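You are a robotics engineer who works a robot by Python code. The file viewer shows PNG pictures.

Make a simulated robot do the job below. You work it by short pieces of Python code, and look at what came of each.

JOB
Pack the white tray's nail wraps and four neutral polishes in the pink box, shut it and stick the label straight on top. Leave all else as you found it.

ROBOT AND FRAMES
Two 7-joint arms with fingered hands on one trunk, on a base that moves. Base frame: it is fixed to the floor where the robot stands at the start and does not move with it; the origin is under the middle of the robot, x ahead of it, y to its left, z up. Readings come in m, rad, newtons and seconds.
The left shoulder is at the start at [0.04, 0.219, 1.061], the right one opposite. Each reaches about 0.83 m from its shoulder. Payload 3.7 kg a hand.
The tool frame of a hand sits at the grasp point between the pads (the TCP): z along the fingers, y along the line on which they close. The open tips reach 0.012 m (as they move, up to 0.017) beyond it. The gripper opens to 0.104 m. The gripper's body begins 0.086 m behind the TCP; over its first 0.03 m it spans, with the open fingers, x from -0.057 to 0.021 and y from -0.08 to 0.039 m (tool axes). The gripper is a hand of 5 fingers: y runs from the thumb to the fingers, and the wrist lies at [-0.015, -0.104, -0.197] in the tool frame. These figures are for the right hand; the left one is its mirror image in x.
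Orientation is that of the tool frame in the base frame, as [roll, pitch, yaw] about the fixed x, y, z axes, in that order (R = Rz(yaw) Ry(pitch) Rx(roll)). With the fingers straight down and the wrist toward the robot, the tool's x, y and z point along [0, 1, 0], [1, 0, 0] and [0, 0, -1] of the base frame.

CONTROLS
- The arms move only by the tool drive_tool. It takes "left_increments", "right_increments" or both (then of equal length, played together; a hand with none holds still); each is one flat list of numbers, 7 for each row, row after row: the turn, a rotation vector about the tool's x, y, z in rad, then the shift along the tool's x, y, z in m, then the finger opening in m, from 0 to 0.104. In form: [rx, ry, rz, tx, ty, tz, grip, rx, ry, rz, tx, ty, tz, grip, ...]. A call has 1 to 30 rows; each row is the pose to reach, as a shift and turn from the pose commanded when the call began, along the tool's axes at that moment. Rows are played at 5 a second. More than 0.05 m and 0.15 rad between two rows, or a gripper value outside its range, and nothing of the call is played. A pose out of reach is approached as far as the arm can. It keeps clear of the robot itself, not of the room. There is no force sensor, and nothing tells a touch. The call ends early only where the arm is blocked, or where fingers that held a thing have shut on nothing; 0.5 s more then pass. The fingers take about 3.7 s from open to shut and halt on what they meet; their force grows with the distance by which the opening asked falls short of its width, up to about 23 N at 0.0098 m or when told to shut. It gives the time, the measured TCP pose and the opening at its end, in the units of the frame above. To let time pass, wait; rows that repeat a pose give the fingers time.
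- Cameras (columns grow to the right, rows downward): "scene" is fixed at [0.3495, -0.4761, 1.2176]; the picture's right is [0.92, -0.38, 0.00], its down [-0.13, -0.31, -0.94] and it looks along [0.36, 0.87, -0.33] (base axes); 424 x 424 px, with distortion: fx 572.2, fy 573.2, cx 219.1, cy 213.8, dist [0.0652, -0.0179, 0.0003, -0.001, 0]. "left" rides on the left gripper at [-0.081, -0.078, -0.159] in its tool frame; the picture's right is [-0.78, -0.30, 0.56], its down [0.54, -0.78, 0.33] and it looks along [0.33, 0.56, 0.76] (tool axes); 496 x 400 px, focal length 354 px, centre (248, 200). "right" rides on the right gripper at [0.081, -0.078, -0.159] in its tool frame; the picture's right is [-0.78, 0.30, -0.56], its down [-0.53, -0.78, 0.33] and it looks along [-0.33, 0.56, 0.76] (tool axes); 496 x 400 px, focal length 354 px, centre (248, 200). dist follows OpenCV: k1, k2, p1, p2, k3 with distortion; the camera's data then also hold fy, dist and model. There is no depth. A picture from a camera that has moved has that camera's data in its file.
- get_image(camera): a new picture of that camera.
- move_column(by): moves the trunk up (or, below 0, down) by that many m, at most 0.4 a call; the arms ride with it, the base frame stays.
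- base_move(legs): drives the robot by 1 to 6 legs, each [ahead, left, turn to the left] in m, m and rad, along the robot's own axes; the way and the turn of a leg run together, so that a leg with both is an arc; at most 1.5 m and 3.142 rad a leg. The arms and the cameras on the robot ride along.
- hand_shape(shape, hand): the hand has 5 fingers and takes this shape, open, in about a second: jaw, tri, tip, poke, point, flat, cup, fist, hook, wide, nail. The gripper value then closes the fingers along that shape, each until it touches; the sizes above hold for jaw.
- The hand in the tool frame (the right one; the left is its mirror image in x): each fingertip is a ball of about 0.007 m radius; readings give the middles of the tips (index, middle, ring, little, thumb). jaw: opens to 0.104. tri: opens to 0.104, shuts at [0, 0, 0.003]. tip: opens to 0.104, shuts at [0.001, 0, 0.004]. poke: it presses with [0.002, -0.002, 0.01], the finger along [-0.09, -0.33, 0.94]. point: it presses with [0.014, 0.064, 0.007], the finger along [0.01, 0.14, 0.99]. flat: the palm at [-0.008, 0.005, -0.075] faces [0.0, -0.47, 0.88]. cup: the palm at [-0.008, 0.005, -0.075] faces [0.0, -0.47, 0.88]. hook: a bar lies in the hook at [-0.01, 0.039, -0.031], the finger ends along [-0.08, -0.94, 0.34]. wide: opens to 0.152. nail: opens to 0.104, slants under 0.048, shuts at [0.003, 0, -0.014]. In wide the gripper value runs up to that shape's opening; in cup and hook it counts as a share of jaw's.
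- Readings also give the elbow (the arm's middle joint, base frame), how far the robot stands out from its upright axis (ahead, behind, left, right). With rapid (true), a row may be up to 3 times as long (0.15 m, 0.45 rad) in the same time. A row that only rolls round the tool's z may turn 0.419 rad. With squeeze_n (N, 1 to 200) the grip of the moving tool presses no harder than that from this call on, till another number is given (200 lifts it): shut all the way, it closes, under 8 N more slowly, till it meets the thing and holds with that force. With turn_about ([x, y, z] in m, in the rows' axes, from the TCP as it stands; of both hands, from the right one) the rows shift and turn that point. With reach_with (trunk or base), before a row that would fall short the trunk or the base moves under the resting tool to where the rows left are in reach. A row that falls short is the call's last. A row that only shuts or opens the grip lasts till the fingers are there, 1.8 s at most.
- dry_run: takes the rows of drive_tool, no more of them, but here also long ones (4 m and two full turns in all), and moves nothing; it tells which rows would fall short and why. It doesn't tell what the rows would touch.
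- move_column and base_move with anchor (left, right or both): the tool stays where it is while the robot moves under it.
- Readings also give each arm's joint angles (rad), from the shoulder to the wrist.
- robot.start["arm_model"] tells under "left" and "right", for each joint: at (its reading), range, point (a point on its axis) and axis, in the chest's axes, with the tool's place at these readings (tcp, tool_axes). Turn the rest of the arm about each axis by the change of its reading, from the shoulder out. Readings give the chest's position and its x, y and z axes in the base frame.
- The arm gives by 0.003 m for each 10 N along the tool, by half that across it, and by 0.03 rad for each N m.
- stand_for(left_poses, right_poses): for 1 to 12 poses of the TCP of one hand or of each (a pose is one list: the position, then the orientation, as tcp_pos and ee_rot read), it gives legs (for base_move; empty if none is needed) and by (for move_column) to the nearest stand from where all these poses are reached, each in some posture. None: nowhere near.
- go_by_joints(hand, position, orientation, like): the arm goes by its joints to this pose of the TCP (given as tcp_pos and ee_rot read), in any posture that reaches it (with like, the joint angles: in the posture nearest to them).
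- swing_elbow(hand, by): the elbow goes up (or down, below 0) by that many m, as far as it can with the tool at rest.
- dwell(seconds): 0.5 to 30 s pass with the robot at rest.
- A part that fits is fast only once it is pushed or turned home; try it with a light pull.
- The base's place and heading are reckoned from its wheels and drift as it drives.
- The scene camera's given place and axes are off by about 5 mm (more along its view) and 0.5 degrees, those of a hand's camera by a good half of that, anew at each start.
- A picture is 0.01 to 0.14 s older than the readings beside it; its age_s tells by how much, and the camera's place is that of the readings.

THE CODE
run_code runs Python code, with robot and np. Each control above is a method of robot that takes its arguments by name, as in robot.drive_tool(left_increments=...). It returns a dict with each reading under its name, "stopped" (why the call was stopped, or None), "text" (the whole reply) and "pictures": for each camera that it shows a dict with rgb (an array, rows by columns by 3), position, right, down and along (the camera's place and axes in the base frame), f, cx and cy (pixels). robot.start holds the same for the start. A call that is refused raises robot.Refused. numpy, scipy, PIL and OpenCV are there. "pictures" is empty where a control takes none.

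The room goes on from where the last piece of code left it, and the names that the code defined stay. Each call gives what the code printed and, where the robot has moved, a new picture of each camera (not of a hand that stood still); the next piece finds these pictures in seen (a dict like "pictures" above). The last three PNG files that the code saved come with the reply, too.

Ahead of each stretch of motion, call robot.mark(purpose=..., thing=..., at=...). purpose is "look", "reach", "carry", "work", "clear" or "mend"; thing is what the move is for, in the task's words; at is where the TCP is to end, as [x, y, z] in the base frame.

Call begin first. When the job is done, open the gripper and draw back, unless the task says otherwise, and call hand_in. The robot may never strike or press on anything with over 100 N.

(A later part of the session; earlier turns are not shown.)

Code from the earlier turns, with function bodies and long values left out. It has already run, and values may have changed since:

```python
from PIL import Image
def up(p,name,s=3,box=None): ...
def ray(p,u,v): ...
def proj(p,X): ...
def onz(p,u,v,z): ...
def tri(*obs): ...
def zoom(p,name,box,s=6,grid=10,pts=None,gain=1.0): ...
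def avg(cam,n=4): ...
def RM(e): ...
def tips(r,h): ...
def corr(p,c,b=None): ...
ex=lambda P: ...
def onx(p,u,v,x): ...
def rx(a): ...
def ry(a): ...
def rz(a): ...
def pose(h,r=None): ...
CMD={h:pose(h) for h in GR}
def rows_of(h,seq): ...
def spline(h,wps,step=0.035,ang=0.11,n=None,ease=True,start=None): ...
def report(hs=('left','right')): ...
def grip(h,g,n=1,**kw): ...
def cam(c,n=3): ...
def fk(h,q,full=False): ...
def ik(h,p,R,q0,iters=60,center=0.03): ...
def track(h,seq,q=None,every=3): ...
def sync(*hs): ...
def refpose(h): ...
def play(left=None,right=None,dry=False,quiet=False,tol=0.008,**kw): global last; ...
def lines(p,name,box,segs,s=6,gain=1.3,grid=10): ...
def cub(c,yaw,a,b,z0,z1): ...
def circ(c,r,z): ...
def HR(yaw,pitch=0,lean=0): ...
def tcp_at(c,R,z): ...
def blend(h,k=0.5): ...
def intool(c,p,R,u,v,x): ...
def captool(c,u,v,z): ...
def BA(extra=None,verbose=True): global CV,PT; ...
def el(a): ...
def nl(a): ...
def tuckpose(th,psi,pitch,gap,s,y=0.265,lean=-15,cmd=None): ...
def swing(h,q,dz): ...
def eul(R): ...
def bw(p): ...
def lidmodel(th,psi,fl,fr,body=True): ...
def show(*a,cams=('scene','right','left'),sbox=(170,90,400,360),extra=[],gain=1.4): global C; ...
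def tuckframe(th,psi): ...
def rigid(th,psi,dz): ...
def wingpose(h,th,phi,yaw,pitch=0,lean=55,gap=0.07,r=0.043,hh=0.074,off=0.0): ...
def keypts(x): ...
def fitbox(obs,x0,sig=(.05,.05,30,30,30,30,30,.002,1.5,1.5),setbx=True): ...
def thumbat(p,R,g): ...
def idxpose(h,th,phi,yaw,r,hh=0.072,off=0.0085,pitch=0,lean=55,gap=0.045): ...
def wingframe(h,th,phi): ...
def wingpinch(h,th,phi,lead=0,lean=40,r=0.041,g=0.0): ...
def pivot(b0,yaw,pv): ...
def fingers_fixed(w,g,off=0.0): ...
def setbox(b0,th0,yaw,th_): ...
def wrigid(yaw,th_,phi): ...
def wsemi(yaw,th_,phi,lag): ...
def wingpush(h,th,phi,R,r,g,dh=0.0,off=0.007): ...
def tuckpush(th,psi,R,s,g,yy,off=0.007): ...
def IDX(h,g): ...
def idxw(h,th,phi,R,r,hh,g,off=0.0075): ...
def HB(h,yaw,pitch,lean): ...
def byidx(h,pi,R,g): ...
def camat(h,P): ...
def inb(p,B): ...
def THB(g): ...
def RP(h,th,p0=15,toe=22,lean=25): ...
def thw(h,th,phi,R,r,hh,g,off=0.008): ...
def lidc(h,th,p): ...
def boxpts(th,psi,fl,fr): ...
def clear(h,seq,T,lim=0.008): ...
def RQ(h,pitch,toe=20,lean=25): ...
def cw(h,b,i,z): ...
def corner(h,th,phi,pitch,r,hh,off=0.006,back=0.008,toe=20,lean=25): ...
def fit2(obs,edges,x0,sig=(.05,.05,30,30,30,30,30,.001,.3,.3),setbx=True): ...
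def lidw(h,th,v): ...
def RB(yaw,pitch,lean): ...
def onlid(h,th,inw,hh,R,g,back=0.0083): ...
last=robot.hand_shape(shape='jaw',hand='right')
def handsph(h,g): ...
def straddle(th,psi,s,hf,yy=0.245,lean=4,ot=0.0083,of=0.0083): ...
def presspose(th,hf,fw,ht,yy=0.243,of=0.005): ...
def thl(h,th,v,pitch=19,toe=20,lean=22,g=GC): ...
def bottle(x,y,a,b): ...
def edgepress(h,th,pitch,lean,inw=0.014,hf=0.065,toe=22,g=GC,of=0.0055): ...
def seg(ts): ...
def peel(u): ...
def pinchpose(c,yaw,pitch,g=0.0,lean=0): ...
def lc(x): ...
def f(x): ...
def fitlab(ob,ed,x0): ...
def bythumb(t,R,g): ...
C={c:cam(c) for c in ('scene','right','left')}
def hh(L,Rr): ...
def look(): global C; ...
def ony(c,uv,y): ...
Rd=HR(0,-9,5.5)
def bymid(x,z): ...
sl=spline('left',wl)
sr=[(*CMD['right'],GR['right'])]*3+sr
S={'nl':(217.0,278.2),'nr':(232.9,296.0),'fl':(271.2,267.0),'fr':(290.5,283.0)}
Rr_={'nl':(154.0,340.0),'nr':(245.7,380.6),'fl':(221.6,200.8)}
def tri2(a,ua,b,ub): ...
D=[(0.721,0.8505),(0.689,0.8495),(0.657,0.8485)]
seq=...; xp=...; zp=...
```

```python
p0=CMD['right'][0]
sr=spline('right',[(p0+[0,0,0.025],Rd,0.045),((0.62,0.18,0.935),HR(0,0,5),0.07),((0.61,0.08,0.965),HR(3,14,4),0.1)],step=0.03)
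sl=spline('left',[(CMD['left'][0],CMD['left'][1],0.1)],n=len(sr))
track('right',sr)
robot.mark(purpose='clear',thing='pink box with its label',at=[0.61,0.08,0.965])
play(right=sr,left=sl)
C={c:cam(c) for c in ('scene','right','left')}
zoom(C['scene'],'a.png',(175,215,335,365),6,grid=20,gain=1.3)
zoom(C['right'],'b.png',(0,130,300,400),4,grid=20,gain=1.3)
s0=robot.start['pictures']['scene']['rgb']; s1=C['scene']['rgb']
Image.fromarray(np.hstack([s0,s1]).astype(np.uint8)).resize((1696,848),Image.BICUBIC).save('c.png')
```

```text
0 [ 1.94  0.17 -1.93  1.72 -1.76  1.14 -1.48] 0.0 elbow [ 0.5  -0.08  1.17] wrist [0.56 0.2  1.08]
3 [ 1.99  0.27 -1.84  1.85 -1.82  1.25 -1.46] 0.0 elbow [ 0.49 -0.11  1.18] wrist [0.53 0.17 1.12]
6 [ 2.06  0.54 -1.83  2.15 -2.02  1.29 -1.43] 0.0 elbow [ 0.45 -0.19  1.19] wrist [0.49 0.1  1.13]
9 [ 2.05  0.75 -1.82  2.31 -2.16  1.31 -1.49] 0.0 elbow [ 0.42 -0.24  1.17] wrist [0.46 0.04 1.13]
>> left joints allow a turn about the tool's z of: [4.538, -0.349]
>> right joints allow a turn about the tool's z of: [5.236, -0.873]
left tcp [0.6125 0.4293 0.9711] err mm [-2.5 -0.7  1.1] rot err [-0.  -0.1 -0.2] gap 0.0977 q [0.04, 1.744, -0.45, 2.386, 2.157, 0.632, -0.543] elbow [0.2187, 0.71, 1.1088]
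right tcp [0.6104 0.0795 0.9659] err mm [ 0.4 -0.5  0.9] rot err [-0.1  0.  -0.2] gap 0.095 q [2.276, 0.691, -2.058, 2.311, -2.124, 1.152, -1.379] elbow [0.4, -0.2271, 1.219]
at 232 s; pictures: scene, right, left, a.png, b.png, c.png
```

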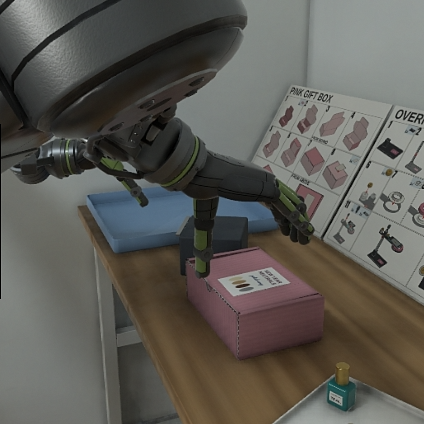

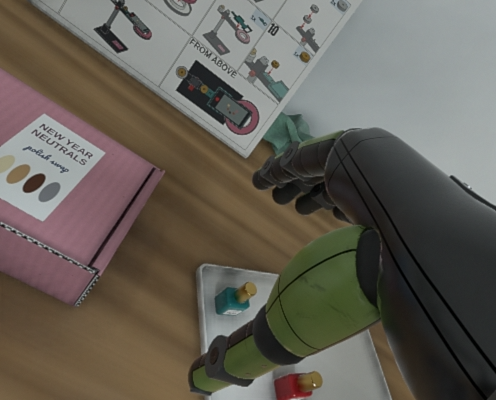

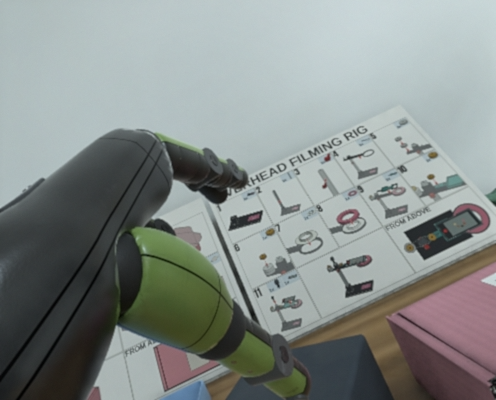

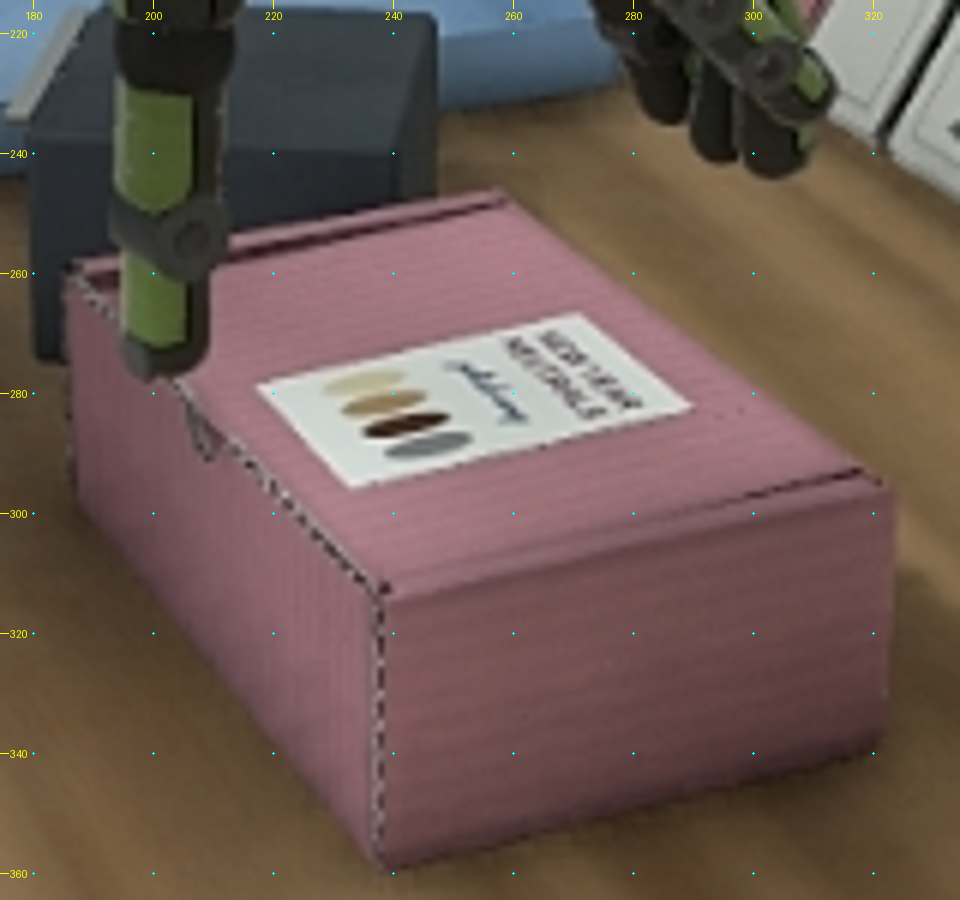

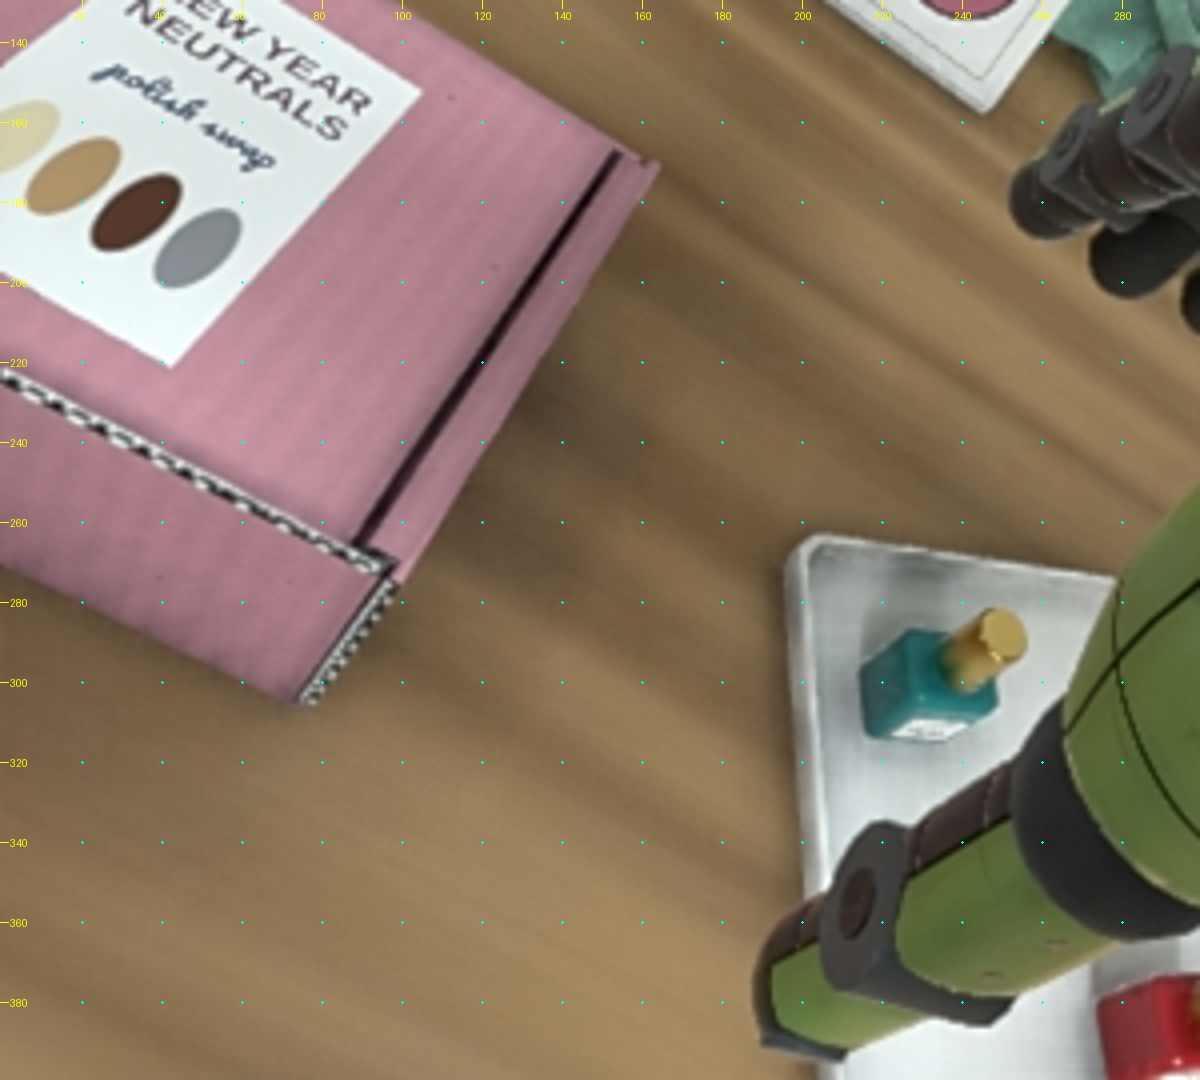

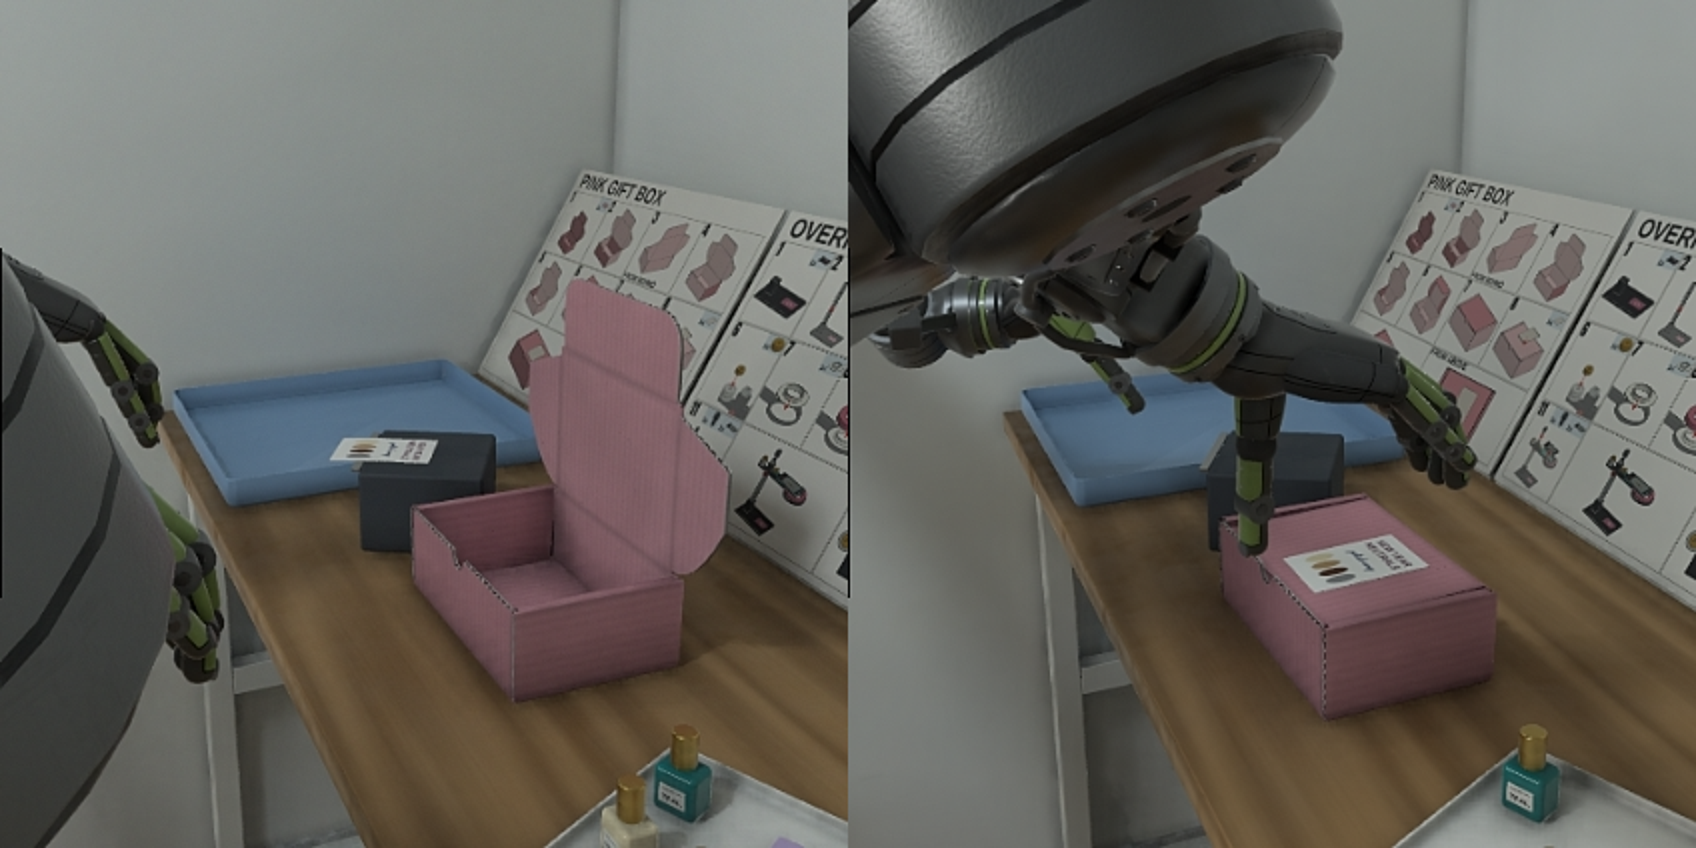

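```python
r=C['right']; s=C['scene']
def ang(a,b): d=b-a; return np.degrees(np.arctan2(d[1],d[0]))
f=lambda X,Y:(X/4-0.5,130+Y/4-0.5)
nr=onz(r,*f(171,368),0.848); fr=onz(r,*f(422,92),0.851)
b1=onz(r,*f(353,540),0.8475); b2=onz(r,*f(612,150),0.8515)
w1=onz(r,*f(385,567),0.852); w2=onz(r,*f(2,378),0.852); n2=onz(r,*f(0,272),0.848)
print('label side',ang(nr,fr),'lid side',ang(b1,b2),'label near edge',ang(nr,n2)-90,'front wall',ang(w1,w2)-90)
g=lambda X,Y:(175+X/6-0.5,215+Y/6-0.5)
L=[onz(s,*g(256,386),0.848),onz(s,*g(350,488),0.848),onz(s,*g(693,408),0.851),onz(s,*g(580,313),0.851)]
B=[onz(s,*g(66,263),0.852),onz(s,*g(380,603),0.852),onz(s,*g(897,488),0.852),onz(s,*g(500,188),0.852)]
print(np.round(np.mean(L,0),4),np.round(np.mean(B,0),4),ang(L[1],L[2]),ang(B[1],B[2]))
```

```text
label side -0.0658712119397293 lid side 0.9529184557435444 label near edge -0.42396569296036546 front wall 2.207740523483949
[0.6886 0.2245 0.8495] [0.6884 0.2369 0.852 ] 0.638785237516797 1.4297843057536812
at 232 s; pictures: none, as the robot has not moved
```

Request:
hand_in()

```text
Handed in.
```

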